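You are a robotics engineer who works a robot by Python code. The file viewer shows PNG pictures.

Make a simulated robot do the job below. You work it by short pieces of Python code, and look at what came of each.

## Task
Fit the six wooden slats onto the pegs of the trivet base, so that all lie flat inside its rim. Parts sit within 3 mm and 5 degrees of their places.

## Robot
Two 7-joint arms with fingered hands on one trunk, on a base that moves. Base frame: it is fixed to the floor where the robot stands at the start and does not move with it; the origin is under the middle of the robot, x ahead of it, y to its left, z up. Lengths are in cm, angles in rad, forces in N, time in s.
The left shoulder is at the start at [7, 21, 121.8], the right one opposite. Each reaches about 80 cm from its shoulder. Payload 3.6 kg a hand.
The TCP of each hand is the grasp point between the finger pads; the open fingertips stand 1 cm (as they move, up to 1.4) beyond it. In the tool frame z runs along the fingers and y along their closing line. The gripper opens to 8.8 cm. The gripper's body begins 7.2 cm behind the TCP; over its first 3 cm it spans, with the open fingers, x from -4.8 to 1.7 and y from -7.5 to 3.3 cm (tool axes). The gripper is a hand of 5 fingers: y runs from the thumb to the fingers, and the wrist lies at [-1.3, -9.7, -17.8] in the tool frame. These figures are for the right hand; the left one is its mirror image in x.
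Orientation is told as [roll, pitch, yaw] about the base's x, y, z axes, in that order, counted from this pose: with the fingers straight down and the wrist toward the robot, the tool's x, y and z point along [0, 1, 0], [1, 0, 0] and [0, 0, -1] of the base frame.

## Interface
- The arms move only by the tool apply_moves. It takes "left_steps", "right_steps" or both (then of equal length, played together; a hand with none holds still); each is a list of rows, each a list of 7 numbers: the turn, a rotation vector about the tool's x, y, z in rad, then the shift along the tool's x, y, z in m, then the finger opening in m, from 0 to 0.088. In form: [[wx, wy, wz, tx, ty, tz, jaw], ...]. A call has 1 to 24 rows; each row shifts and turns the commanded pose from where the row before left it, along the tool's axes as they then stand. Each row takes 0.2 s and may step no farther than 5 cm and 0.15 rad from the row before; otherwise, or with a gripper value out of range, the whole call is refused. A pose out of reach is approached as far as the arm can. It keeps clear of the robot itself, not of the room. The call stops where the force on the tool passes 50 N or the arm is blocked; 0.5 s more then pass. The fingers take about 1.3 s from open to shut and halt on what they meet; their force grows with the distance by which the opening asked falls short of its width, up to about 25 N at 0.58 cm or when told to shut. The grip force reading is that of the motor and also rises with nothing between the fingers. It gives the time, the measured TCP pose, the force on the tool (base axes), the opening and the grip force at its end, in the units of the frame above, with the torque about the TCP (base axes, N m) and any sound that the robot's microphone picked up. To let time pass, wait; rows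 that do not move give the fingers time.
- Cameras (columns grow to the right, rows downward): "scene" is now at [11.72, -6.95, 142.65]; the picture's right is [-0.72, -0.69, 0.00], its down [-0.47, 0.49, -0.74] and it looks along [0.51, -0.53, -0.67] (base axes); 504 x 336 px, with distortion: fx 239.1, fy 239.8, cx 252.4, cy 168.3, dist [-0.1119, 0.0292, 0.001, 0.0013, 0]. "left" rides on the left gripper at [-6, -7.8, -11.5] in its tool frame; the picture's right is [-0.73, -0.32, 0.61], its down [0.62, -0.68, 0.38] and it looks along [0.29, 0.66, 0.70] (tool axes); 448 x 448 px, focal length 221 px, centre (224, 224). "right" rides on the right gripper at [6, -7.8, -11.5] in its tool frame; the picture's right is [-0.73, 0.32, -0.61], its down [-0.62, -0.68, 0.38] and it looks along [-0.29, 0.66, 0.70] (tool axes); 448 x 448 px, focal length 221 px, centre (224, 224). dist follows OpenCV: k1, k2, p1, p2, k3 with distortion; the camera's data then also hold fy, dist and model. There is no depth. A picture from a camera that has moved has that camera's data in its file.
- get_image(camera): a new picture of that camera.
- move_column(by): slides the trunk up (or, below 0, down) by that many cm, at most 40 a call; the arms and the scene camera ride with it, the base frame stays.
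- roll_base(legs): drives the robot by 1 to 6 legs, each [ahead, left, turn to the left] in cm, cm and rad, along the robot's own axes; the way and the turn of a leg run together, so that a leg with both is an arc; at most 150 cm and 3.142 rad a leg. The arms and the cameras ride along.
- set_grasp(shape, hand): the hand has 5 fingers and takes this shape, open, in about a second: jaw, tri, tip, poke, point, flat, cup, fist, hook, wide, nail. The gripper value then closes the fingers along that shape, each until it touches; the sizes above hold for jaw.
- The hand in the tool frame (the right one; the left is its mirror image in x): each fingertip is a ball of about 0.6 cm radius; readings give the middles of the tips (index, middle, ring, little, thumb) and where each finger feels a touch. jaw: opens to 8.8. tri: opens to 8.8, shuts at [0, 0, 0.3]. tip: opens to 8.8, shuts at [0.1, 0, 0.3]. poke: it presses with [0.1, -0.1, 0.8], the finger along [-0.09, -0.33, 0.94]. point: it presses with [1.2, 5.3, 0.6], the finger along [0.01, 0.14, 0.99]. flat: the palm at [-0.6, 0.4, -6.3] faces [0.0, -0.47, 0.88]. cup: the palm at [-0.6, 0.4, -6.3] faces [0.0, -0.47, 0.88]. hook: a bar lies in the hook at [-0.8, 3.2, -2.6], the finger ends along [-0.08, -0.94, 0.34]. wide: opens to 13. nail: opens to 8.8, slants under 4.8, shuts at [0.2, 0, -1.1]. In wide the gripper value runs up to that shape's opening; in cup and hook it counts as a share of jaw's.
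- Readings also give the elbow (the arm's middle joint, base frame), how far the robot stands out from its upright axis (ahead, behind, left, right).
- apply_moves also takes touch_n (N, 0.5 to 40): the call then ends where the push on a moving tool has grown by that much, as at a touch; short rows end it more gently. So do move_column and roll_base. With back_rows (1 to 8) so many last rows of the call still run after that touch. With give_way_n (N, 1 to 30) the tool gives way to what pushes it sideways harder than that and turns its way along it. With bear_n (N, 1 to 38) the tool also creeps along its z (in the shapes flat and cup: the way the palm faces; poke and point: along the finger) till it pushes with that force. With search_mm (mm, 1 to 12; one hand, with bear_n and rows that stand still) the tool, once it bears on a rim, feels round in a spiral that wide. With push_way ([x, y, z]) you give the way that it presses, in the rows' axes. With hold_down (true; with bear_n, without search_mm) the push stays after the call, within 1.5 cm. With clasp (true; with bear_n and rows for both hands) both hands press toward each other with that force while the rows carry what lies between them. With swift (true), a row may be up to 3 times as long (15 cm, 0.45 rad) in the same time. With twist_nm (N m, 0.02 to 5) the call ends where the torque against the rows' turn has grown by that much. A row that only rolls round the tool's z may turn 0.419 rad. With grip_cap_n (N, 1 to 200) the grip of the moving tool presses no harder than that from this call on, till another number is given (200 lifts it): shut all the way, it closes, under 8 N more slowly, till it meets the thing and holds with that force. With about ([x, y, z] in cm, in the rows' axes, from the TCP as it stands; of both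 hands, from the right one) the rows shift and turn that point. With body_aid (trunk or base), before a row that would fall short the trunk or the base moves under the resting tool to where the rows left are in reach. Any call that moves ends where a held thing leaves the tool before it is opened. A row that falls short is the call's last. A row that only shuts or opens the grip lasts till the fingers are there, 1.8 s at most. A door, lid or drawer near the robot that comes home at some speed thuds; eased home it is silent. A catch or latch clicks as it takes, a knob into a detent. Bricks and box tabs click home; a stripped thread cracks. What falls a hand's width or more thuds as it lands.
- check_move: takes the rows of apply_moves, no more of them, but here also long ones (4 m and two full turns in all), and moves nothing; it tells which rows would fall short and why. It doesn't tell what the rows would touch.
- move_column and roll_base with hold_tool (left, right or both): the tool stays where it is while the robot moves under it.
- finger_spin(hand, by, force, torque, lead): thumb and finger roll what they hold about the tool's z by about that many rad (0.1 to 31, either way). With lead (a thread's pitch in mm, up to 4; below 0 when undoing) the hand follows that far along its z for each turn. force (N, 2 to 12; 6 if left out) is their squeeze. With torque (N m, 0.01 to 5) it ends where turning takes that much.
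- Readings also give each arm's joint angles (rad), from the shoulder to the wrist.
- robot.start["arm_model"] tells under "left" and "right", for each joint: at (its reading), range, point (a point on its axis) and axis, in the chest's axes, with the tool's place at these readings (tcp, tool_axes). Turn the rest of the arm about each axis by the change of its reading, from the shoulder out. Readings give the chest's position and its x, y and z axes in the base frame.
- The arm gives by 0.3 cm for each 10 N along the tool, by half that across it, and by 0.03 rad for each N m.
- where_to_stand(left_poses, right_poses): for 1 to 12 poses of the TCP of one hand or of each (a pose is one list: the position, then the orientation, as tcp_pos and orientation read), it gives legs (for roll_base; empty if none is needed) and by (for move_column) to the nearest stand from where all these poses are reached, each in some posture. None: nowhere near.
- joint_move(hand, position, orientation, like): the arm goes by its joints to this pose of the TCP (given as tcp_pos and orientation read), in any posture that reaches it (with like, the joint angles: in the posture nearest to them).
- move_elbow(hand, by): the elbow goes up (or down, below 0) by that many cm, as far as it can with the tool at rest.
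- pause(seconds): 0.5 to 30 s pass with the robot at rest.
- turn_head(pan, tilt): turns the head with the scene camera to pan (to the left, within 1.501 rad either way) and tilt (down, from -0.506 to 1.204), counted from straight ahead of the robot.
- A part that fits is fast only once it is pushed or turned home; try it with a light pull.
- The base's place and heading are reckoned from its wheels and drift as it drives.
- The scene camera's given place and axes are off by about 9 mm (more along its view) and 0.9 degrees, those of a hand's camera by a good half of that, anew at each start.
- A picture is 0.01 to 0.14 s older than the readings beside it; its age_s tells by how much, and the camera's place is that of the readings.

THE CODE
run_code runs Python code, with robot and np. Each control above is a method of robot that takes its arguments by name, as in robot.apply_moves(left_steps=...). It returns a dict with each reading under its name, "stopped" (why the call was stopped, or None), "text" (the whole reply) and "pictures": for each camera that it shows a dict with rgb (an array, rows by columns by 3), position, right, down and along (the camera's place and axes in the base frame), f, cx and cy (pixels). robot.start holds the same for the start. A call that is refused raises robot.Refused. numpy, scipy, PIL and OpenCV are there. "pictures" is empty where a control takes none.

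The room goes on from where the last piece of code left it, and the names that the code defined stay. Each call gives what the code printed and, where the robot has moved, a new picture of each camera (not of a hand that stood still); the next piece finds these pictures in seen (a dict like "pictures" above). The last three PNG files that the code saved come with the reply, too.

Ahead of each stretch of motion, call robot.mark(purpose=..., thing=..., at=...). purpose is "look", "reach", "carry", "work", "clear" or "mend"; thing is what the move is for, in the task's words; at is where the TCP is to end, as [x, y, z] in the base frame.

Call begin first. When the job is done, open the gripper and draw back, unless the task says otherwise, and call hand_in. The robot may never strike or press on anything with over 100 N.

Request:
begin()

```text
The code runs in /workdir/runs/start0.
time: 0.0
left_tcp_pos: [56.67, -5.34, 116.02]
left_orientation: [0.001, 0.002, 0.001]
left_force: [0.0, 0.3, -1.0]
left_torque: [-0.02, -0.02, 0.0]
left_gripper_width: 8.77
left_grasp_force: 0.1
left_shape: jaw
left_fingertips: [[-0.49, 4.85, 0.22], [0.91, 4.96, 0.3], [2.34, 5.01, 0.07], [3.57, 4.79, -1.56], [0.01, -4.99, 0.09]]
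left_joint angles: [1.934, 0.166, -1.658, 1.463, 1.306, -1.412, 1.33]
left_elbow: [35.98, 23.24, 132.34]
right_tcp_pos: [34.69, -45.14, 113.01]
right_orientation: [0.001, 0.001, -0.002]
right_force: [-0.5, 0.3, 0.0]
right_torque: [-0.01, -0.02, 0.01]
right_gripper_width: 8.75
right_grasp_force: 0.0
right_shape: jaw
right_fingertips: [[0.42, 4.9, 0.23], [-0.95, 4.94, 0.32], [-2.29, 5.01, -0.03], [-3.62, 4.81, -1.56], [-0.02, -4.98, 0.07]]
right_joint angles: [-1.075, 1.176, 1.557, 2.21, 1.525, -1.414, 0.248]
right_elbow: [-0.82, -50.48, 117.44]
trunk travel left (down, up): [-75.4, 18.6]
robot x, y, heading: [0.01, -0.12, 0.004]
stands out: [63.0, 26.7, 29.1, 56.4]
chest position: [0.31, -0.3, 121.75]
chest axes: [[1.0, 0.0, -0.002], [0.0, 1.0, 0.0017], [0.002, -0.0017, 1.0]]
head pan, tilt: [-0.806, 0.738]
at 0 s; pictures: scene, right, left
```

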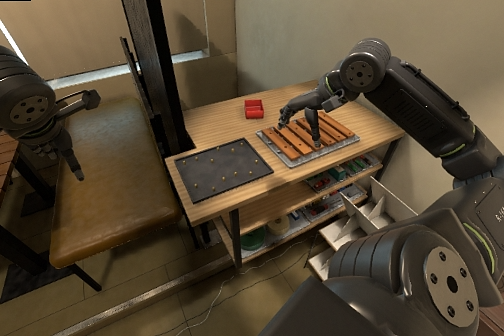

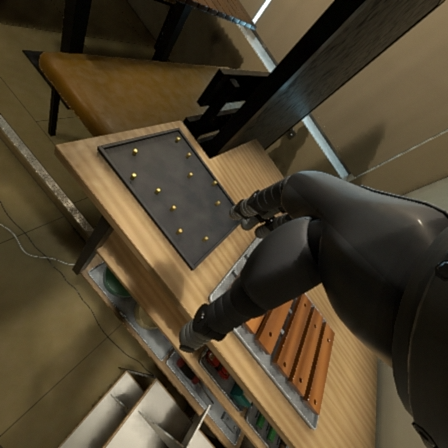

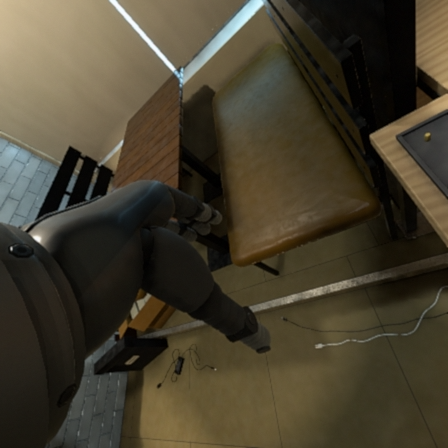

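```python
from PIL import Image
import cv2, json
print(robot.start.keys())
P=robot.start['pictures']
for k,v in P.items():
    print(k,{a:(b if a!='rgb' else b.shape) for a,b in v.items()})
def up(p,box,s,name):
    im=Image.fromarray(p['rgb']).crop(box)
    im=im.resize((im.width*s,im.height*s),Image.BICUBIC); im.save(name)
up(P['scene'],(150,80,410,230),5,'a.png')
up(P['right'],(70,110,350,440),4,'b.png')
print(robot.start['arm_model'])
```

```text
dict_keys(['stopped', 'text', 'time', 'left_tcp_pos', 'left_orientation', 'left_force', 'left_torque', 'left_gripper_width', 'left_grasp_force', 'left_shape', 'left_fingertips', 'left_joint angles', 'left_elbow', 'right_tcp_pos', 'right_orientation', 'right_force', 'right_torque', 'right_gripper_width', 'right_grasp_force', 'right_shape', 'right_fingertips', 'right_joint angles', 'right_elbow', 'trunk travel left (down, up)', 'robot x, y, heading', 'stands out', 'chest position', 'chest axes', 'head pan, tilt', 'pictures', 'arm_model'])
scene {'position': array([ 11.72,  -6.95, 142.65]), 'right': array([-7.213e-01, -6.926e-01,  3.000e-04]), 'down': array([-0.4673,  0.4864, -0.7383]), 'along': array([ 0.5113, -0.5326, -0.6745]), 'f': 239.1, 'cx': 252.4, 'cy': 168.3, 'fy': 239.8, 'dist': array([-0.1119,  0.0292,  0.001 ,  0.0013,  0.    ]), 'model': 'radial', 'age_s': 0.021, 'rgb': (336, 504, 3)}
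right {'position': array([ 26.84, -39.12, 124.46]), 'right': array([ 0.3229, -0.7263,  0.6068]), 'down': array([-0.6819, -0.6232, -0.383 ]), 'along': array([ 0.6563, -0.2901, -0.6965]), 'f': 220.9, 'cx': 224.0, 'cy': 224.0, 'age_s': 0.039, 'rgb': (448, 448, 3)}
left {'position': array([ 49.  , -11.29, 127.52]), 'right': array([-0.3223, -0.7261, -0.6074]), 'down': array([-0.682,  0.623, -0.383]), 'along': array([ 0.6566,  0.2908, -0.696 ]), 'f': 220.9, 'cx': 224.0, 'cy': 224.0, 'age_s': 0.036, 'rgb': (448, 448, 3)}
{'left': {'at': [1.93452, 0.16598, -1.65806, 1.46206, 1.30481, -1.41127, 1.33064], 'range': [[-1.15192, 2.96706], [-0.40143, 2.56563], [-2.56563, 2.56563], [0.03491, 2.51327], [-2.86234, 2.86234], [-1.41372, 1.41372], [-3.00197, 3.00197]], 'point': [[6.75, 14.45, 0.0], [6.75, 21.24, -0.01], [15.23, 22.77, 3.24], [35.54, 23.47, 10.75], [40.79, 15.33, 11.94], [46.41, -3.66, 12.29], [49.74, -3.67, 7.9]], 'axis': [[0.0, -1.0, 0.0017], [-0.3577, 0.0016, 0.9338], [-0.921, -0.1659, -0.3525], [0.3429, 0.0843, -0.9356], [-0.2838, 0.9587, -0.0177], [-0.7738, -0.2399, -0.5862], [-0.6041, 0.0015, 0.7969]], 'slides': [False, False, False, False, False, False, False], 'tcp': [56.16, -4.95, -5.46], 'tool_axes': [[-0.0008, 1.0, -0.0024], [1.0, 0.0008, 0.0029], [0.0029, -0.0024, -1.0]]}, 'right': {'at': [-1.07582, 1.17722, 1.55736, 2.21028, 1.52489, -1.41302, 0.24853], 'range': [[-1.15192, 2.96706], [-0.40143, 2.56563], [-2.56563, 2.56563], [0.03491, 2.51327], [-2.86234, 2.86234], [-1.41372, 1.41372], [-3.00197, 3.00197]], 'point': [[6.75, -14.02, 0.05], [6.75, -20.82, 0.06], [3.65, -29.32, -1.6], [-1.21, -50.27, -4.25], [7.42, -50.82, 0.29], [24.4, -45.98, 9.25], [27.73, -45.99, 4.87]], 'axis': [[0.0, -1.0, 0.0017], [-0.4767, 0.0015, 0.879], [-0.3371, -0.9239, -0.1812], [-0.4657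, -0.0036, 0.8849], [0.8577, 0.2442, 0.4524], [0.1961, -0.9689, 0.1511], [0.6042, -0.002, -0.7969]], 'slides': [False, False, False, False, False, False, False], 'tcp': [34.14, -44.77, -8.5], 'tool_axes': [[0.0, 1.0, -0.0026], [1.0, 0.0, 0.003], [0.003, -0.0026, -1.0]]}}
at 0 s; pictures: a.png, b.png
```

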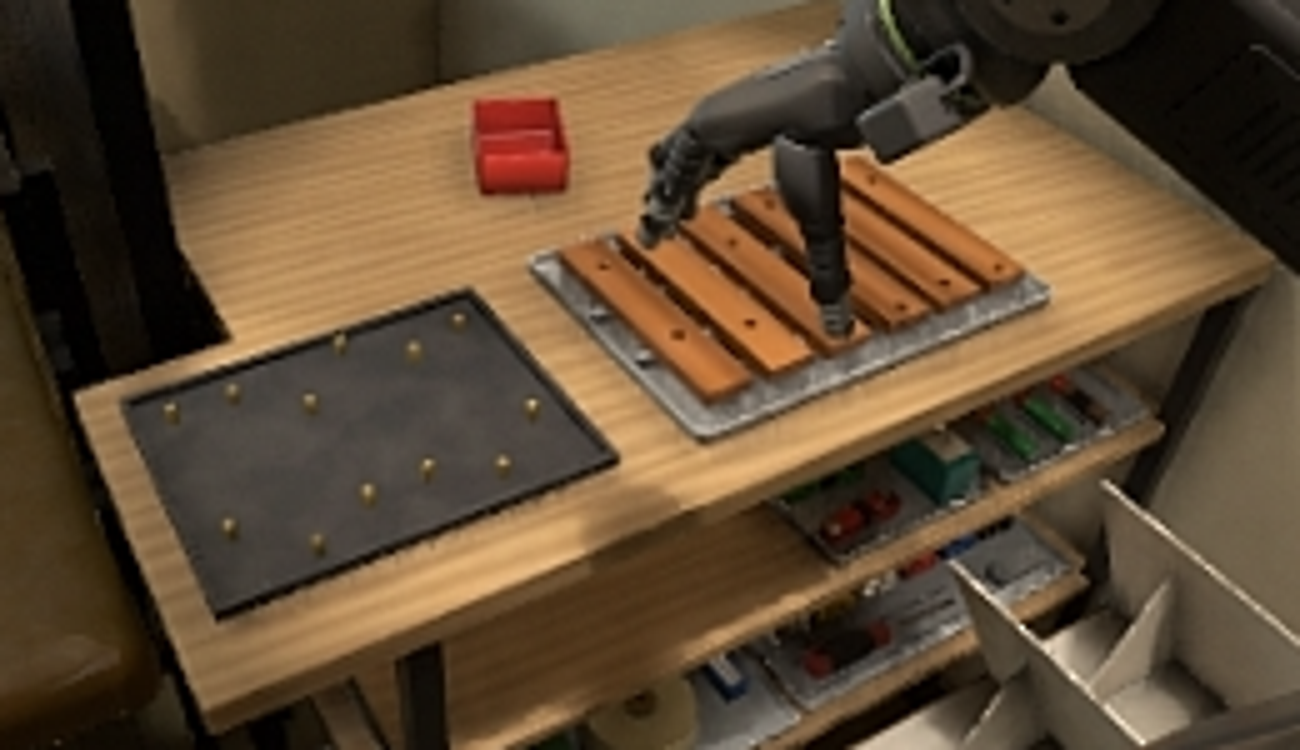

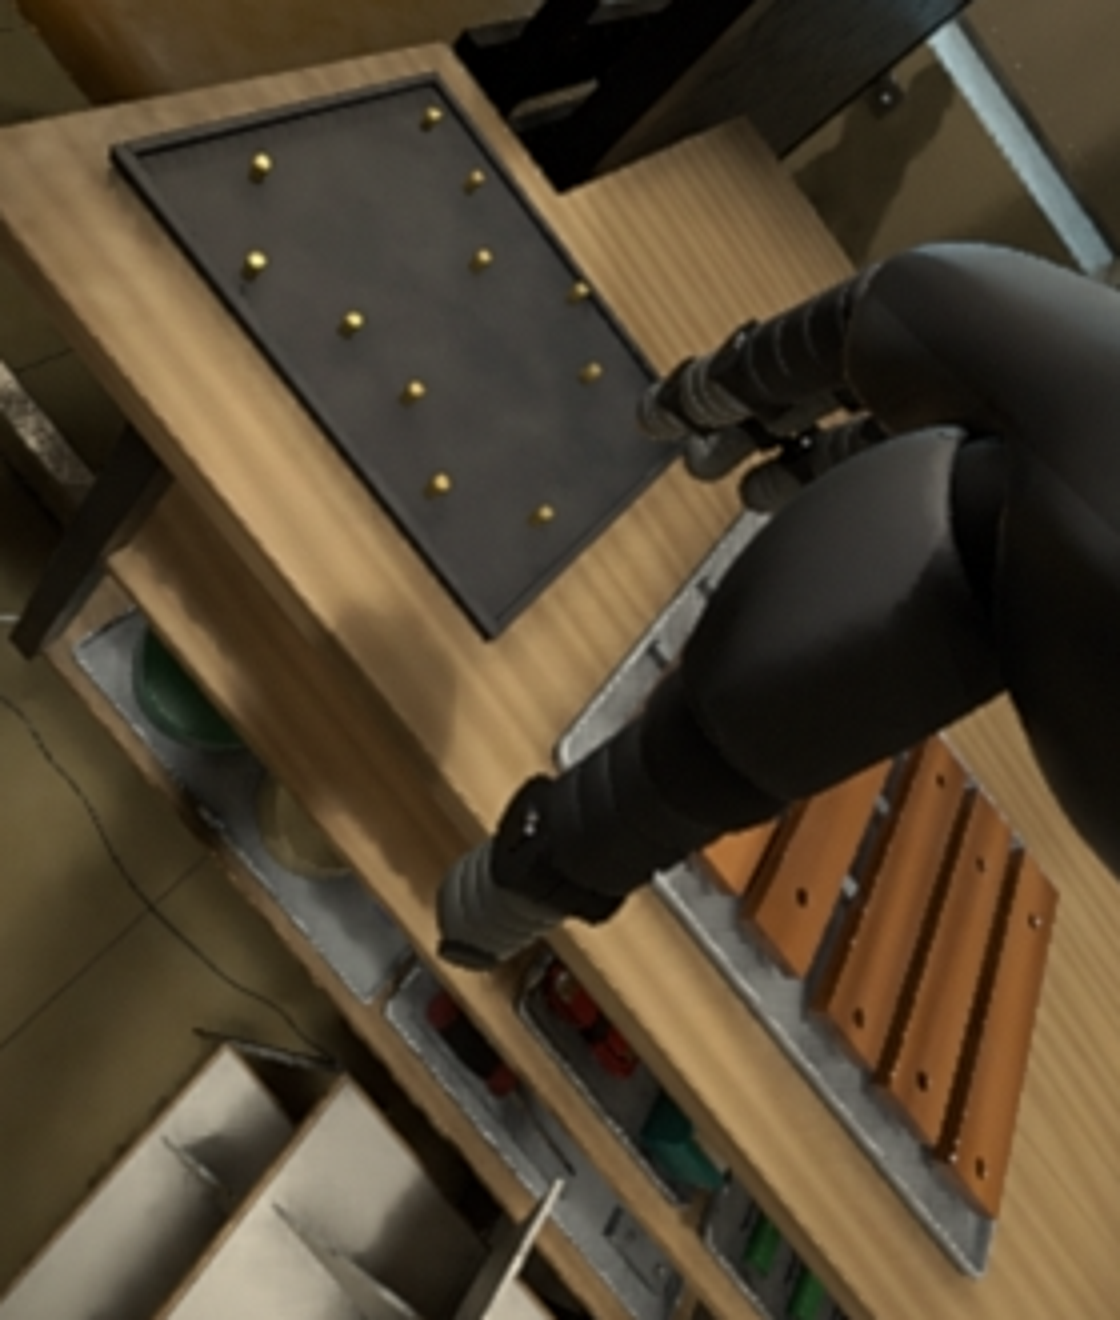

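```python
np.set_printoptions(precision=2,suppress=True,linewidth=150)
def ray(p,uv):
    uv=np.array(uv,float).reshape(-1,1,2)
    K=np.array([[p['f'],0,p['cx']],[0,p.get('fy',p['f']),p['cy']],[0,0,1]])
    d=p.get('dist',np.zeros(5))
    n=cv2.undistortPointsIter(uv,K,np.array(d,float),None,None,(3,100,1e-9)).reshape(-1,2)
    r=n[:,:1]*p['right']+n[:,1:]*p['down']+p['along']
    return r/np.linalg.norm(r,axis=1,keepdims=True)
def proj(p,X):
    X=np.array(X,float).reshape(-1,3)-p['position']
    c=np.stack([X@p['right'],X@p['down'],X@p['along']],1)
    K=np.array([[p['f'],0,p['cx']],[0,p.get('fy',p['f']),p['cy']],[0,0,1]])
    return cv2.projectPoints(c,np.zeros(3),np.zeros(3),K,np.array(p.get('dist',np.zeros(5)),float))[0].reshape(-1,2)
def onz(p,uv,z):
    r=ray(p,uv); t=(z-p['position'][2])/r[:,2]
    return p['position']+r*t[:,None]
def tri(obs):
    A=np.zeros((3,3));b=np.zeros(3);L=[]
    for p,uv in obs:
        r=ray(p,uv)[0];M=np.eye(3)-np.outer(r,r);A+=M;b+=M@p['position'];L.append((M,p['position']))
    X=np.linalg.solve(A,b)
    return X,[round(float(np.linalg.norm(M@(X-o))),2) for M,o in L]
S=lambda x,y:(150+x/5-.5,80+y/5-.5)
Rr=lambda x,y:(70+x/4-.5,110+y/4-.5)
pairs={'cNL':((218,612),(112,150)),'cFL':((123,401),(437,73)),'cNR':((620,457),(491,635)),
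'p1n':((229,526),(261,163)),'p1f':((171,410),(432,116)),'p2n':((317,543),(256,261)),'p2f':((233,391),(475,180)),
'p3n':((367,491),(352,321)),'p3f':((310,401),(483,258)),'p4n':((428,466),(414,389)),'p4f':((340,342),(579,291)),
'p5n':((503,462),(440,483)),'p5f':((414,350),(591,371)),'p6n':((532,406),(543,513)),
'trayNL':((702,440),(557,757)),'trayNR':((1050,295),(978,1276)),'h6n':((998,268),(981,1167)),'h6f':((872,179),(1034,920)),'h5n':((944,283),(923,1081)),'h4n':((901,307),(858,1016)),'h4f':((770,205),(941,779)),'tableNL':((213,715),(-15,135))}
for k,(a,b) in pairs.items():
    print(k,*tri([(P['scene'],S(*a)),(P['right'],Rr(*b))]))
```

```text
cNL [ 53.38 -26.33  90.6 ] [0.13, 0.13]
cFL [ 72.73 -32.44  90.9 ] [0.22, 0.22]
cNR [ 44.87 -50.98  91.59] [0.04, 0.04]
p1n [ 57.8  -30.47  91.23] [0.14, 0.14]
p1f [ 69.14 -34.01  91.22] [0.25, 0.25]
p2n [ 53.21 -33.42  91.02] [0.06, 0.06]
p2f [ 67.57 -37.99  91.29] [0.3, 0.3]
p3n [ 53.95 -38.1   91.33] [0.19, 0.19]
p3f [ 63.   -40.94  91.38] [0.22, 0.22]
p4n [ 52.9  -42.14  91.47] [0.07, 0.07]
p4f [ 66.29 -46.3   91.5 ] [0.27, 0.27]
p5n [ 49.62 -45.51  91.62] [0.12, 0.12]
p5f [ 61.79 -49.21  91.61] [0.24, 0.24]
p6n [ 51.77 -50.43  91.87] [0.13, 0.13]
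trayNL [ 42.54 -56.63  90.74] [0.04, 0.04]
trayNR [ 33.5  -89.21  90.07] [0.2, 0.2]
h6n [ 37.02 -85.75  92.47] [0.31, 0.31]
h6f [ 38.71 -64.55 108.25] [0.11, 0.11]
h5n [ 38.24 -78.76  94.07] [0.25, 0.25]
h4n [ 38.8  -73.4   94.52] [0.23, 0.23]
h4f [ 49.41 -72.47  98.38] [0.14, 0.14]
tableNL [ 50.39 -22.72  88.53] [0.74, 0.74]
at 0 s; pictures: none, as the robot has not moved
```

```python
def ortho(p,z,o,th,ur,vr,s,name=None,rgb=None):
    # u along slat (up in the image), v to the left
    U=np.array([np.cos(th),np.sin(th),0]);V=np.array([-np.sin(th),np.cos(th),0])
    us=np.arange(ur[1],ur[0],-1/s);vs=np.arange(vr[1],vr[0],-1/s)
    X=np.array([o[0],o[1],z])+us[:,None,None]*U+vs[None,:,None]*V
    uv=proj(p,X.reshape(-1,3)).reshape(len(us),len(vs),2).astype(np.float32)
    im=cv2.remap(p['rgb'] if rgb is None else rgb,uv[...,0],uv[...,1],cv2.INTER_CUBIC)
    if name: Image.fromarray(im).save(name)
    return im
th=np.radians(-18)
a=ortho(P['scene'],92,(53.4,-26.3),th,(-6,28),(-72,6),18)
b=ortho(P['right'],92,(53.4,-26.3),th,(-6,28),(-72,6),18)
Image.fromarray(np.vstack([a,b])).save('a.png')
for k,(a,b) in {'box1':((955,565),(226,1045)),'box2':((1105,483),(558,1182)),'box3':((955,565),(345,1075)),'leg':((420,660),(150,440))}.items():
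    print(k,*tri([(P['scene'],S(*a)),(P['right'],Rr(*b))]))
print(onz(P['scene'],[(308,262),(325,282),(240,272),(130,300),(60,325),(480,290),(504,300)],0))
up(P['scene'],(0,0,504,336),3,'b.png')
```

```text
box1 [ 25.27 -47.44 100.73] [2.88, 2.88]
box2 [ 23.99 -57.13 101.04] [4.69, 4.69]
box3 [ 26.4  -52.73  95.31] [2.64, 2.64]
leg [ 46.47 -34.9   84.68] [0.02, 0.02]
[[  34.34  -80.98    0.  ]
 [  19.47  -77.37    0.  ]
 [  60.71  -47.05    0.  ]
 [  93.28    9.68    0.  ]
 [ 108.31   44.75    0.  ]
 [ -54.98 -136.57    0.  ]
 [ -66.57 -139.66    0.  ]]
at 0 s; pictures: a.png, b.png
```

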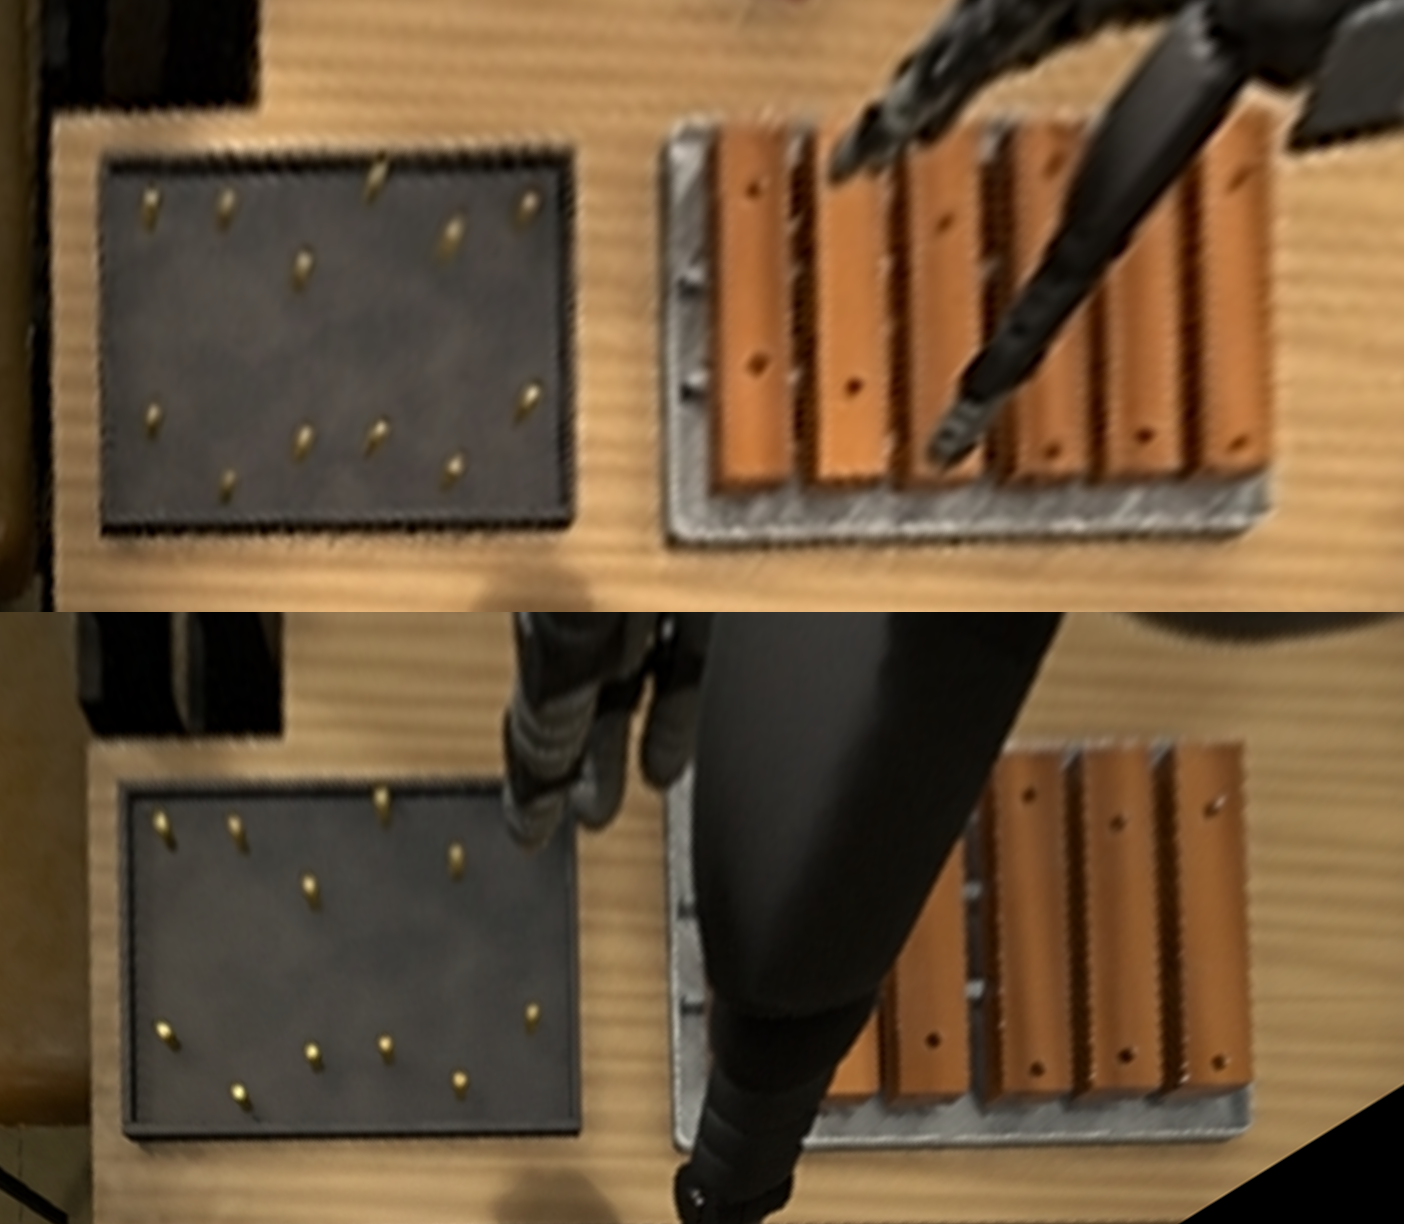

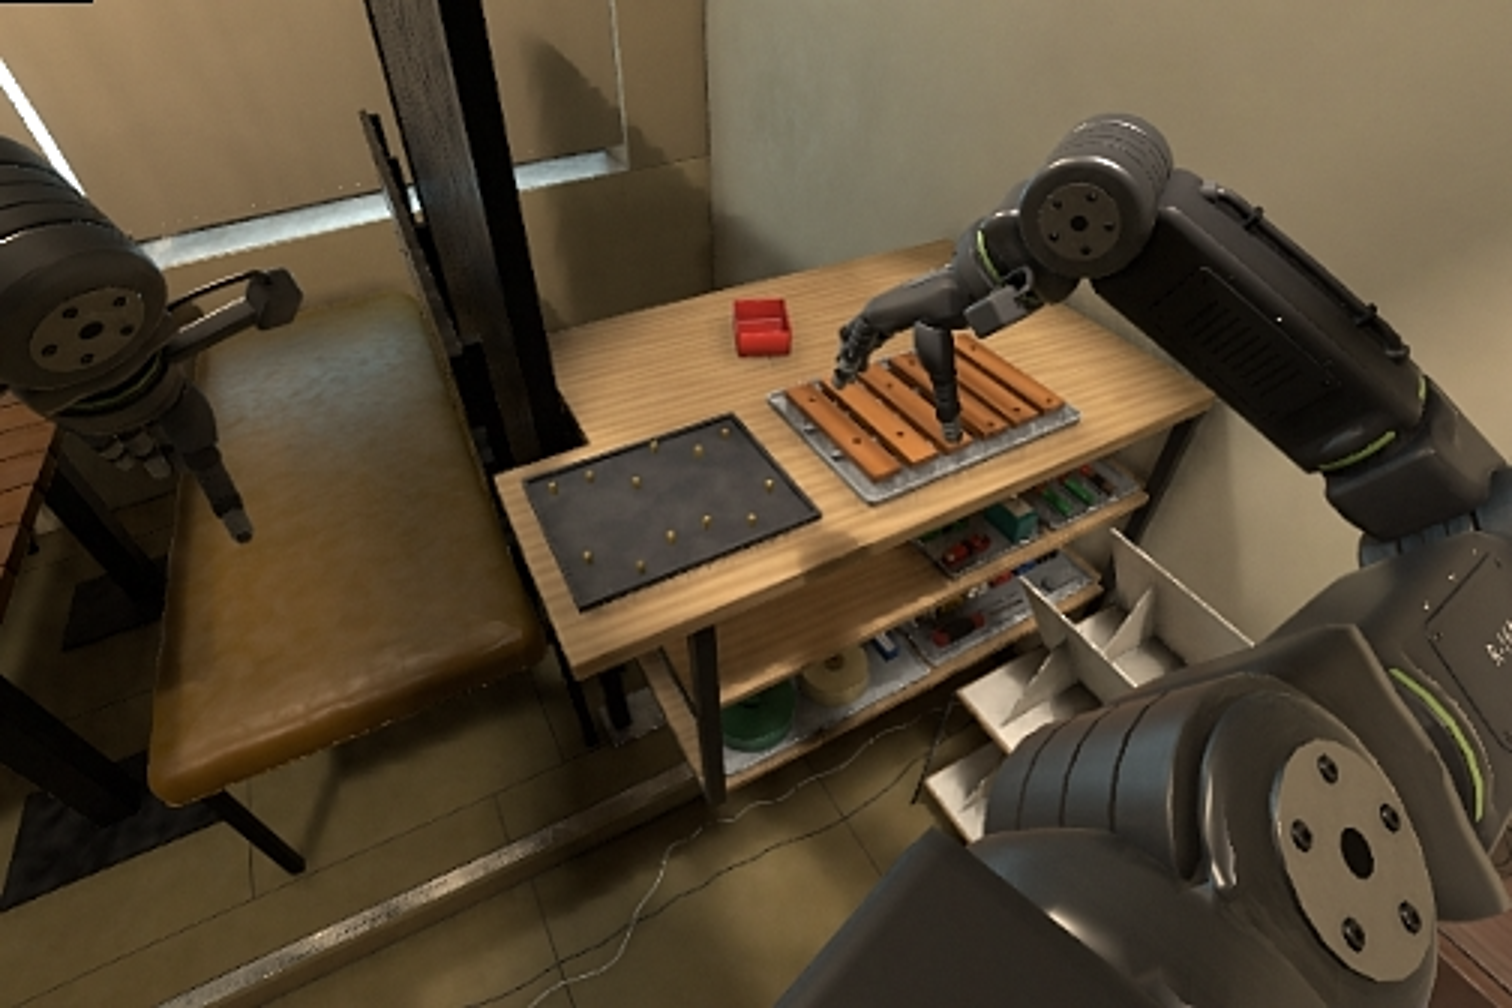

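```python
from scipy.spatial.transform import Rotation as Rot
from scipy.optimize import least_squares
B=lambda x,y:(x/3-.5,y/3-.5)
for k,(a,b) in {'t1':((925,778),(226,1045)),'t2':((957,691),(345,1075)),'t3':((1021,576),(558,1182))}.items():
    X,e=tri([(P['scene'],B(*a)),(P['right'],Rr(*b))]);print(k,X,e,'uv',X[0]*.951-X[1]*.309,X[0]*.309+X[1]*.951)
R0=np.array([[0,1,0],[1,0,0],[0,0,-1.]]).T
def Rori(o): return Rot.from_euler('xyz',o).as_matrix()@R0
AM=robot.start['arm_model']
def fk(q,side='right',full=False):
    m=AM[side];Rm=np.eye(3);t=np.zeros(3);pts=[]
    for i in range(7):
        a=np.array(m['axis'][i]);a=a/np.linalg.norm(a);p=np.array(m['point'][i])
        pts.append(Rm@p+t)
        Ri=Rot.from_rotvec(a*(q[i]-m['at'][i])).as_matrix()
        t=Rm@(p-Ri@p)+t;Rm=Rm@Ri
    out=(Rm@np.array(m['tcp'])+t,Rm@np.array(m['tool_axes']).T)
    return out+(np.array(pts),) if full else out
def ik(p,Rt,q0,side='right'):
    rg=np.array(AM[side]['range'])
    def f(q):
        x,Rm=fk(q,side);return np.r_[x-p,20*Rot.from_matrix(Rm@Rt.T).as_rotvec(),0.02*(q-q0)]
    r=least_squares(f,np.clip(q0,rg[:,0]+.06,rg[:,1]-.06),bounds=(rg[:,0]+.05,rg[:,1]-.05),max_nfev=60)
    return r.x,np.linalg.norm(r.fun[:6])
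def uv2xy(u,v): return np.array([u*.951+v*.309,-u*.309+v*.951])
rows=[-11.1,-15.3,-19.5,-23.7,-27.9,-32.1];sl=[-44.2,-49.5,-54.8,-60.1,-65.4,-70.7]
yl,yr=-0.314+np.pi/2,-0.314-np.pi/2
poses=[[*uv2xy(71,sl[i]),93,0,0,y] for i,y in enumerate([yr,yl,yr,yl,yl,yr])]+[[*uv2xy(69.2,v),92,0,0,yl] for v in rows]
poses=[[float(a) for a in p] for p in poses]
r=robot.where_to_stand(right_poses=poses);print(r['text'])
up(P['right'],(0,224,300,448),4,'a.png')
```

```text
t1 [ 31.98 -71.3   21.5 ] [0.08, 0.08] uv 52.44150037520173 -57.92984029958864
t2 [ 32.13 -72.22  48.39] [0.02, 0.02] uv 52.873838743837226 -58.75326080798467
t3 [ 30.41 -76.29  72.67] [0.21, 0.21] uv 52.49343231387263 -63.15325450097136
legs: [[22.5, -30.0, 0.0]]
by: 0.0
at 0 s; pictures: scene, a.png
```

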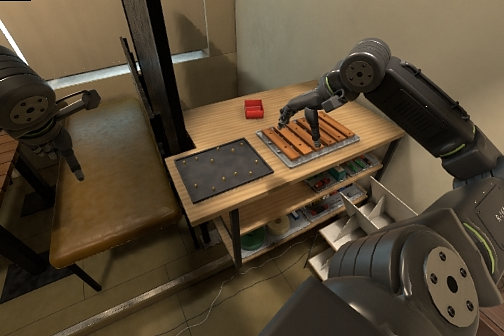

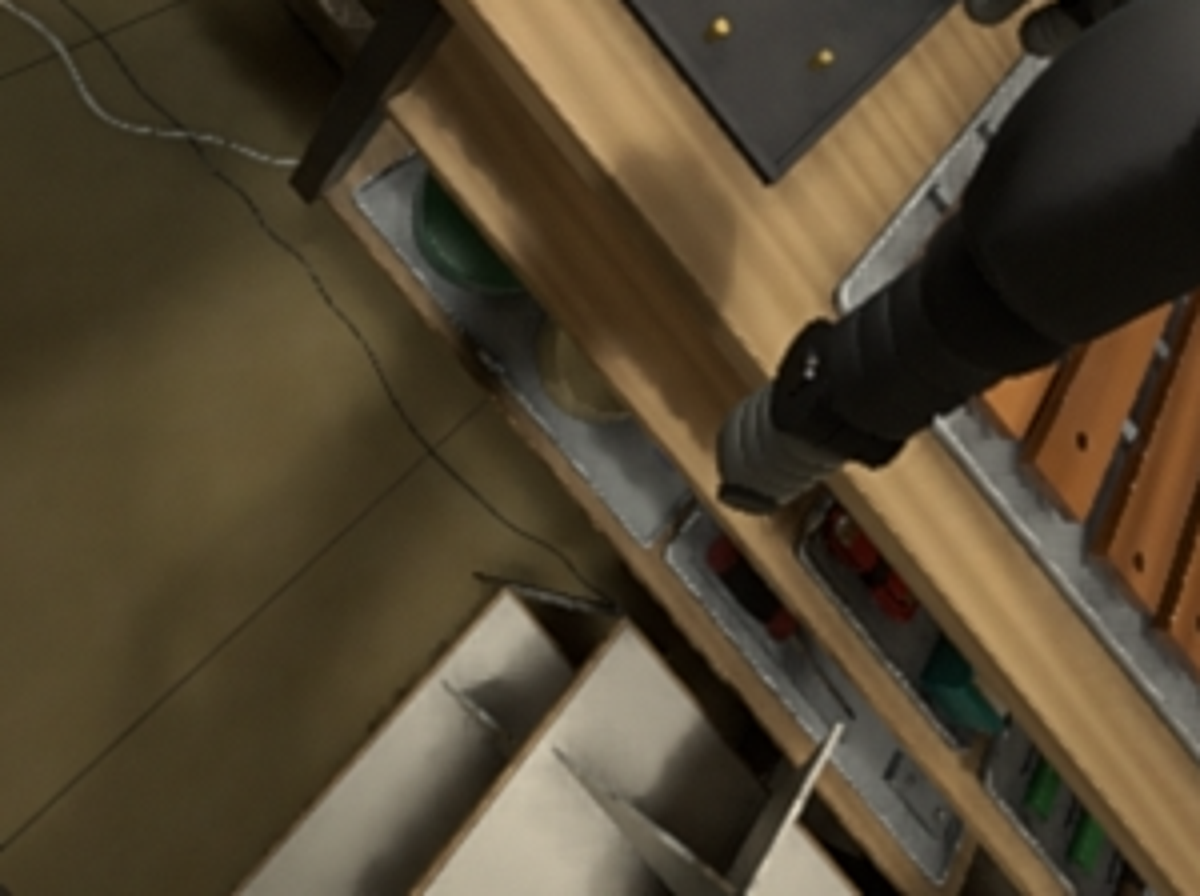

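```python
def xy2uv(X): X=np.atleast_2d(X);return np.c_[X[:,0]*.951-X[:,1]*.309,X[:,0]*.309+X[:,1]*.951]
print('table corners',xy2uv(onz(P['scene'],[B(1215,400),B(950,240),B(573,668),B(497,474),B(587,443),B(560,330)],90)))
print('red box',xy2uv(onz(P['scene'],[B(738,355),B(790,353)],90)))
print('pillar',xy2uv(onz(P['scene'],[B(587,443),B(545,455)],90)))
rg=np.array(AM['right']['range'])
def ikm(p,Rt,q0):
    mid=rg.mean(1);half=(rg[:,1]-rg[:,0])/2
    def f(q):
        x,Rm=fk(q);m=np.minimum(q-rg[:,0],rg[:,1]-q)
        return np.r_[x-p,20*Rot.from_matrix(Rm@Rt.T).as_rotvec(),0.3*np.maximum(0,0.6-m),0.005*(q-q0)]
    r=least_squares(f,np.clip(q0,rg[:,0]+.02,rg[:,1]-.02),bounds=(rg[:,0]+.01,rg[:,1]-.01),max_nfev=40)
    q=r.x;return q,np.linalg.norm(r.fun[:6]),np.minimum(q-rg[:,0],rg[:,1]-q)
import time;t0=time.time()
def evalstand(u0,v0,h,dz,verbose=True):
    Rz=Rot.from_euler('z',h).as_matrix();c=np.array([u0,v0,121.75+dz])
    q=np.array(AM['right']['at'])
    seq=[(71,-55,100,0),(71,-44,93,-.8),(71,-44.2,93,-np.pi/2),(71,-70.7,93,-np.pi/2),(71,-50,100,-.7),(71,-40,100,0),(69,-30,100,.8),(69,-32,92,np.pi/2),(69,-11,92,np.pi/2),(71,-49.5,93,np.pi/2),(71,-65.4,93,np.pi/2)]
    for u,v,z,y in seq:
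        q,e,m=ikm(Rz.T@(np.array([u,v,z])-c),Rz.T@Rori([0,0,y]),q)
        el=Rz@fk(q,full=True)[2][3]+c
        print((u,v,z,round(y,1)),'err %.2f margin %.2f j%d'%(e,m.min(),m.argmin()),q,'elbow',el)
for st in [(22,-18,0,5),(24,-20,0,12),(22,-18,-.2,10)]:
    print(st);evalstand(*st)
print(time.time()-t0)
```

```text
table corners [[ 53.68 -95.58]
 [113.1  -97.71]
 [ 53.25  -5.78]
 [ 83.41  -5.95]
 [ 83.99 -17.17]
 [113.37 -22.25]]
red box [[ 93.6  -42.63]
 [ 90.58 -49.44]]
pillar [[ 83.99 -17.17]
 [ 84.17 -11.95]]
(22, -18, 0, 5)
(71, -55, 100, 0) err 0.00 margin 0.41 j0 [-0.74  2.    0.21  1.97  0.92 -0.49  1.16] elbow [ 39.81 -66.44 134.83]
(71, -44, 93, -0.8) err 1.66 margin 0.01 j0 [-1.14  2.56  0.44  2.    0.9  -1.01  2.47] elbow [ 53.69 -54.73 135.42]
(71, -44.2, 93, -1.6) err 4.75 margin 0.01 j0 [-1.14  2.56  0.54  1.88  1.41 -1.17  2.77] elbow [ 53.76 -54.53 135.59]
(71, -70.7, 93, -1.6) err 0.35 margin 0.01 j0 [-1.14  2.5   0.01  1.43  1.59 -0.75  2.29] elbow [ 52.38 -57.03 134.51]
(71, -50, 100, -0.7) err 0.00 margin 0.21 j1 [-0.93  2.35  0.39  2.06  0.92 -1.    2.16] elbow [ 48.21 -59.83 138.19]
(71, -40, 100, 0) err 0.00 margin 0.15 j0 [-1.    2.34  0.52  2.14  0.71 -0.76  1.76] elbow [ 48.99 -59.8  136.78]
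(69, -30, 100, 0.8) err 0.00 margin 0.08 j0 [-1.08  2.45  0.62  2.07  0.94 -0.33  0.99] elbow [ 51.58 -57.08 136.54]
(69, -32, 92, 1.6) err 3.50 margin 0.01 j0 [-1.14  2.56  0.41  1.82  0.07  0.34  1.19] elbow [ 53.66 -54.81 135.36]
(69, -11, 92, 1.6) err 15.09 margin 0.01 j0 [-1.14  2.56  0.71  2.07 -1.01  0.08  2.43] elbow [ 53.84 -54.19 135.94]
(71, -49.5, 93, 1.6) err 1.30 margin 0.01 j0 [-1.14  2.56  0.04  1.43  0.4   0.83  0.77] elbow [ 53.24 -55.67 134.91]
(71, -65.4, 93, 1.6) err 4.21 margin 0.01 j0 [-1.14  2.31  0.    1.16  0.18  1.03  0.73] elbow [ 48.66 -61.55 132.81]
(24, -20, 0, 12)
(71, -55, 100, 0) err 0.00 margin 0.16 j0 [-0.99  2.13  0.2   1.97  0.33 -0.46  1.83] elbow [ 46.25 -66.54 140.67]
(71, -44, 93, -0.8) err 6.91 margin 0.01 j0 [-1.14  2.56  0.32  2.05  0.76 -0.83  2.62] elbow [ 55.57 -57.01 142.22]
(71, -44.2, 93, -1.6) err 9.19 margin 0.01 j0 [-1.14  2.56  0.41  1.97  1.32 -0.95  2.89] elbow [ 55.66 -56.81 142.36]
(71, -70.7, 93, -1.6) err 4.54 margin 0.01 j0 [-1.14  2.43  0.    1.61  1.29 -0.67  2.57] elbow [ 52.98 -60.95 140.87]
(71, -50, 100, -0.7) err 0.00 margin 0.01 j0 [-1.14  2.46  0.38  2.05  0.74 -1.01  2.43] elbow [ 54.1  -59.35 141.61]
(71, -40, 100, 0) err 0.32 margin 0.01 j0 [-1.14  2.56  0.39  2.12  0.38 -0.76  2.21] elbow [ 55.64 -56.85 142.33]
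(69, -30, 100, 0.8) err 2.61 margin 0.01 j0 [-1.14  2.56  0.48  2.09  0.17 -0.31  1.76] elbow [ 55.72 -56.65 142.48]
(69, -32, 92, 1.6) err 8.96 margin 0.01 j0 [-1.14  2.56  0.33  1.95  0.53  0.19  0.69] elbow [ 55.59 -56.99 142.23]
(69, -11, 92, 1.6) err 20.47 margin 0.01 j0 [-1.14  2.56  0.62  2.13  0.64 -0.01  0.74] elbow [ 55.8  -56.36 142.76]
(71, -49.5, 93, 1.6) err 5.28 margin 0.01 j0 [-1.14  2.56  0.02  1.65  0.56  0.56  0.56] elbow [ 55.21 -57.72 141.89]
(71, -65.4, 93, 1.6) err 6.75 margin 0.01 j0 [-1.14  2.26  0.    1.37  0.18  0.76  0.64] elbow [ 49.59 -64.56 139.32]
(22, -18, -0.2, 10)
(71, -55, 100, 0) err 0.00 margin 0.01 j0 [-1.14  2.42  0.43  1.75  0.67 -0.32  1.58] elbow [ 42.84 -63.31 139.36]
(71, -44, 93, -0.8) err 9.85 margin 0.01 j0 [-1.14  2.56  0.49  1.99  0.79 -0.77  2.37] elbow [ 45.81 -60.2  140.5 ]
(71, -44.2, 93, -1.6) err 12.78 margin 0.01 j0 [-1.14  2.56  0.57  1.94  1.26 -0.95  2.72] elbow [ 45.9  -60.05 140.65]
(71, -70.7, 93, -1.6) err 7.53 margin 0.01 j0 [-1.14  2.56  0.17  1.53  1.36 -0.68  2.4 ] elbow [ 45.36 -60.85 140.03]
(71, -50, 100, -0.7) err 2.50 margin 0.01 j0 [-1.14  2.56  0.54  1.9   0.87 -0.86  2.16] elbow [ 45.87 -60.1  140.6 ]
(71, -40, 100, 0) err 3.71 margin 0.01 j1 [-1.14  2.56  0.59  1.99  0.6  -0.57  1.83] elbow [ 45.92 -60.02 140.69]
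(69, -30, 100, 0.8) err 6.66 margin 0.01 j0 [-1.14  2.56  0.65  2.03  0.69 -0.19  1.13] elbow [ 45.97 -59.9  140.82]
(69, -32, 92, 1.6) err 12.76 margin 0.01 j0 [-1.14  2.56  0.51  1.94 -0.06  0.22  1.2 ] elbow [ 45.83 -60.17 140.53]
(69, -11, 92, 1.6) err 24.46 margin 0.01 j0 [-1.14  2.56  0.72  2.15 -0.46  0.04  1.74] elbow [ 46.02 -59.78 140.96]
(71, -49.5, 93, 1.6) err 8.66 margin 0.01 j0 [-1.14  2.56  0.29  1.61  0.14  0.52  0.89] elbow [ 45.56 -60.6  140.18]
(71, -65.4, 93, 1.6) err 9.96 margin 0.01 j0 [-1.14  2.56  0.04  1.35  0.31  0.75  0.64] elbow [ 45.13 -61.13 139.91]
1.2052116394042969
at 0 s; pictures: none, as the robot has not moved
```

```python
def evalstand(u0,v0,h,dz,q,seq=None):
    Rz=Rot.from_euler('z',h).as_matrix();c=np.array([u0,v0,121.75+dz])
    q=np.array(q,float)
    seq=seq or [(71,-55,100,0),(71,-44,93,-.8),(71,-44.2,93,-np.pi/2),(71,-70.7,93,-np.pi/2),(71,-50,100,-.7),(71,-40,100,0),(69,-30,100,.8),(69,-32,92,np.pi/2),(69,-11,92,np.pi/2),(71,-49.5,93,np.pi/2),(71,-65.4,93,np.pi/2)]
    for u,v,z,y in seq:
        q,e,m=ikm(Rz.T@(np.array([u,v,z])-c),Rz.T@Rori([0,0,y]),q)
        el=Rz@fk(q,full=True)[2][3]+c
        print((u,v,z,round(y,1)),'err %.2f margin %.2f j%d'%(e,m.min(),m.argmin()),q,'elbow',el)
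for st in [(20,-20,0,0),(20,-20,0,6),(22,-20,0,12),(20,-20,-.3,6)]:
    print(st);evalstand(*st,[1.0,0.8,-1.5,1.5,1.3,-1.,1.])
```

```text
(20, -20, 0, 0)
(71, -55, 100, 0) err 0.00 margin 0.47 j5 [ 1.56  1.36 -1.69  1.96  1.08 -0.94  0.77] elbow [ 35.86 -70.25 121.4 ]
(71, -44, 93, -0.8) err 0.00 margin 0.08 j5 [ 1.84  0.72 -2.29  1.95  0.96 -1.33  2.21] elbow [ 50.97 -59.28 126.52]
(71, -44.2, 93, -1.6) err 0.00 margin 0.01 j5 [ 1.92  0.4  -2.46  1.65  1.57 -1.4   2.69] elbow [ 54.7  -51.21 129.55]
(71, -70.7, 93, -1.6) err 0.00 margin 0.02 j5 [ 1.73  1.07 -2.17  1.44  1.1  -1.4   2.08] elbow [ 43.67 -66.55 122.88]
(71, -50, 100, -0.7) err 0.00 margin 0.07 j5 [ 1.97  1.   -2.2   2.03  0.98 -1.34  1.85] elbow [ 44.47 -65.36 127.56]
(71, -40, 100, 0) err 0.00 margin 0.37 j5 [ 1.87  0.97 -2.07  2.1   0.93 -1.04  1.37] elbow [ 45.83 -64.59 126.3 ]
(69, -30, 100, 0.8) err 0.00 margin 0.49 j3 [ 1.74  0.86 -1.91  2.02  1.28 -0.74  0.5 ] elbow [ 48.65 -62.31 124.61]
(69, -32, 92, 1.6) err 0.00 margin 0.62 j5 [ 1.52  0.79 -1.89  1.64  2.1  -0.79 -1.03] elbow [ 50.3  -60.58 119.86]
(69, -11, 92, 1.6) err 0.00 margin 0.64 j1 [ 1.47  0.24 -1.82  1.4   1.88 -0.71 -0.59] elbow [ 56.99 -45.41 118.11]
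(71, -49.5, 93, 1.6) err 0.00 margin 0.33 j5 [ 1.59  1.   -1.97  1.35  2.37 -1.08 -1.55] elbow [ 45.53 -65.24 121.08]
(71, -65.4, 93, 1.6) err 0.14 margin 0.01 j4 [ 1.67  0.9  -2.43  0.74  2.85 -1.4  -2.1 ] elbow [ 47.38 -63.7  121.7 ]
(20, -20, 0, 6)
(71, -55, 100, 0) err 0.00 margin 0.59 j5 [ 1.36  1.33 -1.66  1.92  0.94 -0.82  0.85] elbow [ 36.62 -69.92 125.54]
(71, -44, 93, -0.8) err 0.00 margin 0.10 j5 [ 1.63  0.7  -2.23  1.86  0.82 -1.31  2.25] elbow [ 51.74 -58.84 127.66]
(71, -44.2, 93, -1.6) err 0.00 margin 0.01 j5 [ 1.72  0.42 -2.38  1.56  1.44 -1.4   2.73] elbow [ 55.59 -51.42 130.05]
(71, -70.7, 93, -1.6) err 0.00 margin 0.12 j5 [ 1.55  1.01 -2.13  1.34  1.06 -1.29  2.14] elbow [ 45.11 -65.49 125.95]
(71, -50, 100, -0.7) err 0.00 margin 0.12 j5 [ 1.77  0.99 -2.16  1.98  0.83 -1.3   1.92] elbow [ 45.65 -65.05 130.03]
(71, -40, 100, 0) err 0.00 margin 0.41 j5 [ 1.67  0.95 -2.04  2.05  0.75 -1.01  1.44] elbow [ 46.76 -64.23 128.6 ]
(69, -30, 100, 0.8) err 0.00 margin 0.54 j3 [ 1.58  0.84 -1.92  1.97  1.1  -0.67  0.56] elbow [ 49.28 -61.82 127.17]
(69, -32, 92, 1.6) err 0.00 margin 0.63 j2 [ 1.42  0.73 -1.93  1.53  2.12 -0.7  -1.15] elbow [ 50.99 -59.25 123.09]
(69, -11, 92, 1.6) err 0.00 margin 0.60 j1 [ 1.36  0.2  -1.86  1.29  1.88 -0.64 -0.69] elbow [ 56.53 -44.14 120.64]
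(71, -49.5, 93, 1.6) err 0.00 margin 0.38 j5 [ 1.39  0.95 -1.88  1.25  2.35 -1.03 -1.63] elbow [ 46.36 -64.19 123.49]
(71, -65.4, 93, 1.6) err 0.26 margin 0.01 j4 [ 1.42  0.83 -2.28  0.56  2.85 -1.4  -2.18] elbow [ 48.51 -62.04 122.76]
(22, -20, 0, 12)
(71, -55, 100, 0) err 0.00 margin 0.61 j3 [ 0.98  1.32 -1.42  1.9   0.75 -0.75  0.93] elbow [ 37.66 -69.82 128.41]
(71, -44, 93, -0.8) err 0.00 margin 0.10 j5 [ 1.44  0.7  -2.18  1.8   0.67 -1.31  2.31] elbow [ 53.36 -58.68 128.86]
(71, -44.2, 93, -1.6) err 0.00 margin 0.01 j5 [ 1.53  0.44 -2.32  1.52  1.29 -1.4   2.79] elbow [ 57.37 -51.84 130.87]
(71, -70.7, 93, -1.6) err 0.00 margin 0.21 j5 [ 1.38  0.99 -2.09  1.3   1.   -1.2   2.22] elbow [ 47.11 -65.07 128.89]
(71, -50, 100, -0.7) err 0.00 margin 0.14 j5 [ 1.57  0.99 -2.11  1.97  0.67 -1.28  2.01] elbow [ 47.62 -65.13 132.29]
(71, -40, 100, 0) err 0.00 margin 0.42 j5 [ 1.48  0.95 -2.02  2.04  0.55 -0.99  1.53] elbow [ 48.6  -64.19 130.78]
(69, -30, 100, 0.8) err 0.00 margin 0.55 j3 [ 1.43  0.83 -1.94  1.96  0.86 -0.62  0.68] elbow [ 51.04 -61.68 129.64]
(69, -32, 92, 1.6) err 0.00 margin 0.66 j2 [ 1.26  0.71 -1.91  1.49  2.07 -0.63 -1.2 ] elbow [ 52.34 -58.76 125.41]
(69, -11, 92, 1.6) err 0.00 margin 0.60 j1 [ 1.16  0.2  -1.75  1.24  1.68 -0.65 -0.7 ] elbow [ 56.62 -43.99 121.06]
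(71, -49.5, 93, 1.6) err 0.00 margin 0.45 j5 [ 1.21  0.93 -1.79  1.21  2.32 -0.96 -1.71] elbow [ 47.73 -63.82 126.08]
(71, -65.4, 93, 1.6) err 0.18 margin 0.01 j5 [ 1.19  0.79 -2.05  0.41  2.76 -1.4  -2.25] elbow [ 50.06 -60.79 123.99]
(20, -20, -0.3, 6)
(71, -55, 100, 0) err 0.00 margin 0.60 j5 [ 1.46  0.84 -1.73  1.66  1.03 -0.81  0.77] elbow [ 35.65 -68.43 124.82]
(71, -44, 93, -0.8) err 0.00 margin 0.23 j5 [ 1.63  0.25 -2.22  1.57  0.96 -1.19  2.13] elbow [ 47.76 -55.85 127.89]
(71, -44.2, 93, -1.6) err 0.00 margin 0.01 j5 [ 1.63 -0.01 -2.32  1.19  1.5  -1.4   2.51] elbow [ 50.37 -48.56 127.65]
(71, -70.7, 93, -1.6) err 0.00 margin 0.18 j5 [ 1.5   0.47 -2.14  0.96  1.21 -1.23  1.99] elbow [ 43.83 -61.47 124.39]
(71, -50, 100, -0.7) err 0.00 margin 0.28 j5 [ 1.78  0.48 -2.18  1.7   0.98 -1.14  1.88] elbow [ 43.58 -61.62 132.02]
(71, -40, 100, 0) err 0.00 margin 0.52 j5 [ 1.66  0.48 -2.01  1.78  0.88 -0.89  1.34] elbow [ 43.83 -61.71 129.3 ]
(69, -30, 100, 0.8) err 0.00 margin 0.66 j2 [ 1.58  0.39 -1.9   1.68  1.34 -0.62  0.32] elbow [ 45.69 -59.32 127.24]
(69, -32, 92, 1.6) err 0.00 margin 0.57 j5 [ 1.41  0.25 -1.93  1.17  2.27 -0.85 -1.32] elbow [ 47.37 -55.35 121.87]
(69, -11, 92, 1.6) err 0.00 margin 0.13 j1 [ 1.23 -0.27 -1.72  0.82  1.92 -0.88 -1.  ] elbow [ 49.35 -39.53 117.83]
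(71, -49.5, 93, 1.6) err 0.00 margin 0.20 j5 [ 1.37  0.4  -1.83  0.8   2.37 -1.21 -1.72] elbow [ 44.88 -59.22 121.17]
(71, -65.4, 93, 1.6) err 2.82 margin 0.01 j5 [ 1.39  0.38 -2.28  0.32  2.85 -1.4  -2.15] elbow [ 44.83 -59.17 120.83]
at 0 s; pictures: none, as the robot has not moved
```

```python
def marg(u0,v0,h,dz,items):
    Rz=Rot.from_euler('z',h).as_matrix();c=np.array([u0,v0,121.75+dz]);out=[]
    for u,v,z,y in items:
        q=np.array([1.5,.6,-2.2,1.5,1.3,-1.2,2.4]) if y<0 else np.array([1.3,.8,-1.9,1.2,2.2,-.9,-1.5])
        q,e,m=ikm(Rz.T@(np.array([u,v,z])-c),Rz.T@Rori([0,0,y]),q)
        out.append(m.min()-e)
    return np.array(out)
H=np.pi/2
items=[(70.5,-44.2,92.5,-H),(70.5,-44.2,98,-H),(70.5,-70.7,92.5,-H),(70.5,-65.4,92.5,H),(69,-11,92,H),(69,-32,92,H)]
res=[]
for u0 in (21,24):
  for v0 in (-12,-15,-18,-21):
    for h in (-.3,-.15,0,.15,.3):
      for dz in (0,6,12,17):
        m=marg(u0,v0,h,dz,items);res.append((m.min(),u0,v0,h,dz,m))
res.sort(key=lambda r:-r[0])
for r in res[:14]:print(r)
```

```text
(np.float64(0.04009776289360789), 24, -21, -0.15, 6, array([0.06, 0.08, 0.1 , 0.04, 0.45, 0.63]))
(np.float64(0.019026613540349447), 24, -21, -0.15, 0, array([0.08, 0.05, 0.02, 0.02, 0.47, 0.62]))
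(np.float64(0.006647144056563492), 21, -21, 0, 6, array([0.01, 0.03, 0.1 , 0.02, 0.6 , 0.7 ]))
(np.float64(0.005452261268659111), 24, -21, 0, 6, array([0.01, 0.04, 0.06, 0.11, 0.65, 0.62]))
(np.float64(0.005436272700381993), 24, -18, 0, 6, array([0.01, 0.01, 0.11, 0.01, 0.69, 0.6 ]))
(np.float64(0.005215656198954774), 21, -21, 0.15, 6, array([0.01, 0.01, 0.07, 0.07, 0.76, 0.6 ]))
(np.float64(0.005147182650477102), 24, -21, 0, 12, array([0.01, 0.01, 0.18, 0.1 , 0.6 , 0.76]))
(np.float64(0.005013463628647992), 21, -21, 0.15, 12, array([0.01, 0.01, 0.22, 0.05, 0.77, 0.72]))
(np.float64(0.005002669370938302), 24, -21, 0, 0, array([0.05, 0.01, 0.01, 0.07, 0.61, 0.65]))
(np.float64(0.004335797342595883), 21, -21, 0, 0, array([0.03, 0.02, 0.01, 0.  , 0.62, 0.62]))
(np.float64(0.004135184715469103), 24, -21, 0.15, 17, array([0.  , 0.  , 0.3 , 0.11, 0.73, 0.68]))
(np.float64(0.004125650808684069), 24, -21, 0.15, 12, array([0.  , 0.  , 0.19, 0.15, 0.78, 0.67]))
(np.float64(0.004078626491782541), 24, -18, 0.15, 12, array([0.  , 0.  , 0.25, 0.03, 0.78, 0.64]))
(np.float64(0.003917558147397404), 21, -21, 0.3, 12, array([0.  , 0.  , 0.25, 0.08, 0.68, 0.65]))
at 0 s; pictures: none, as the robot has not moved
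```

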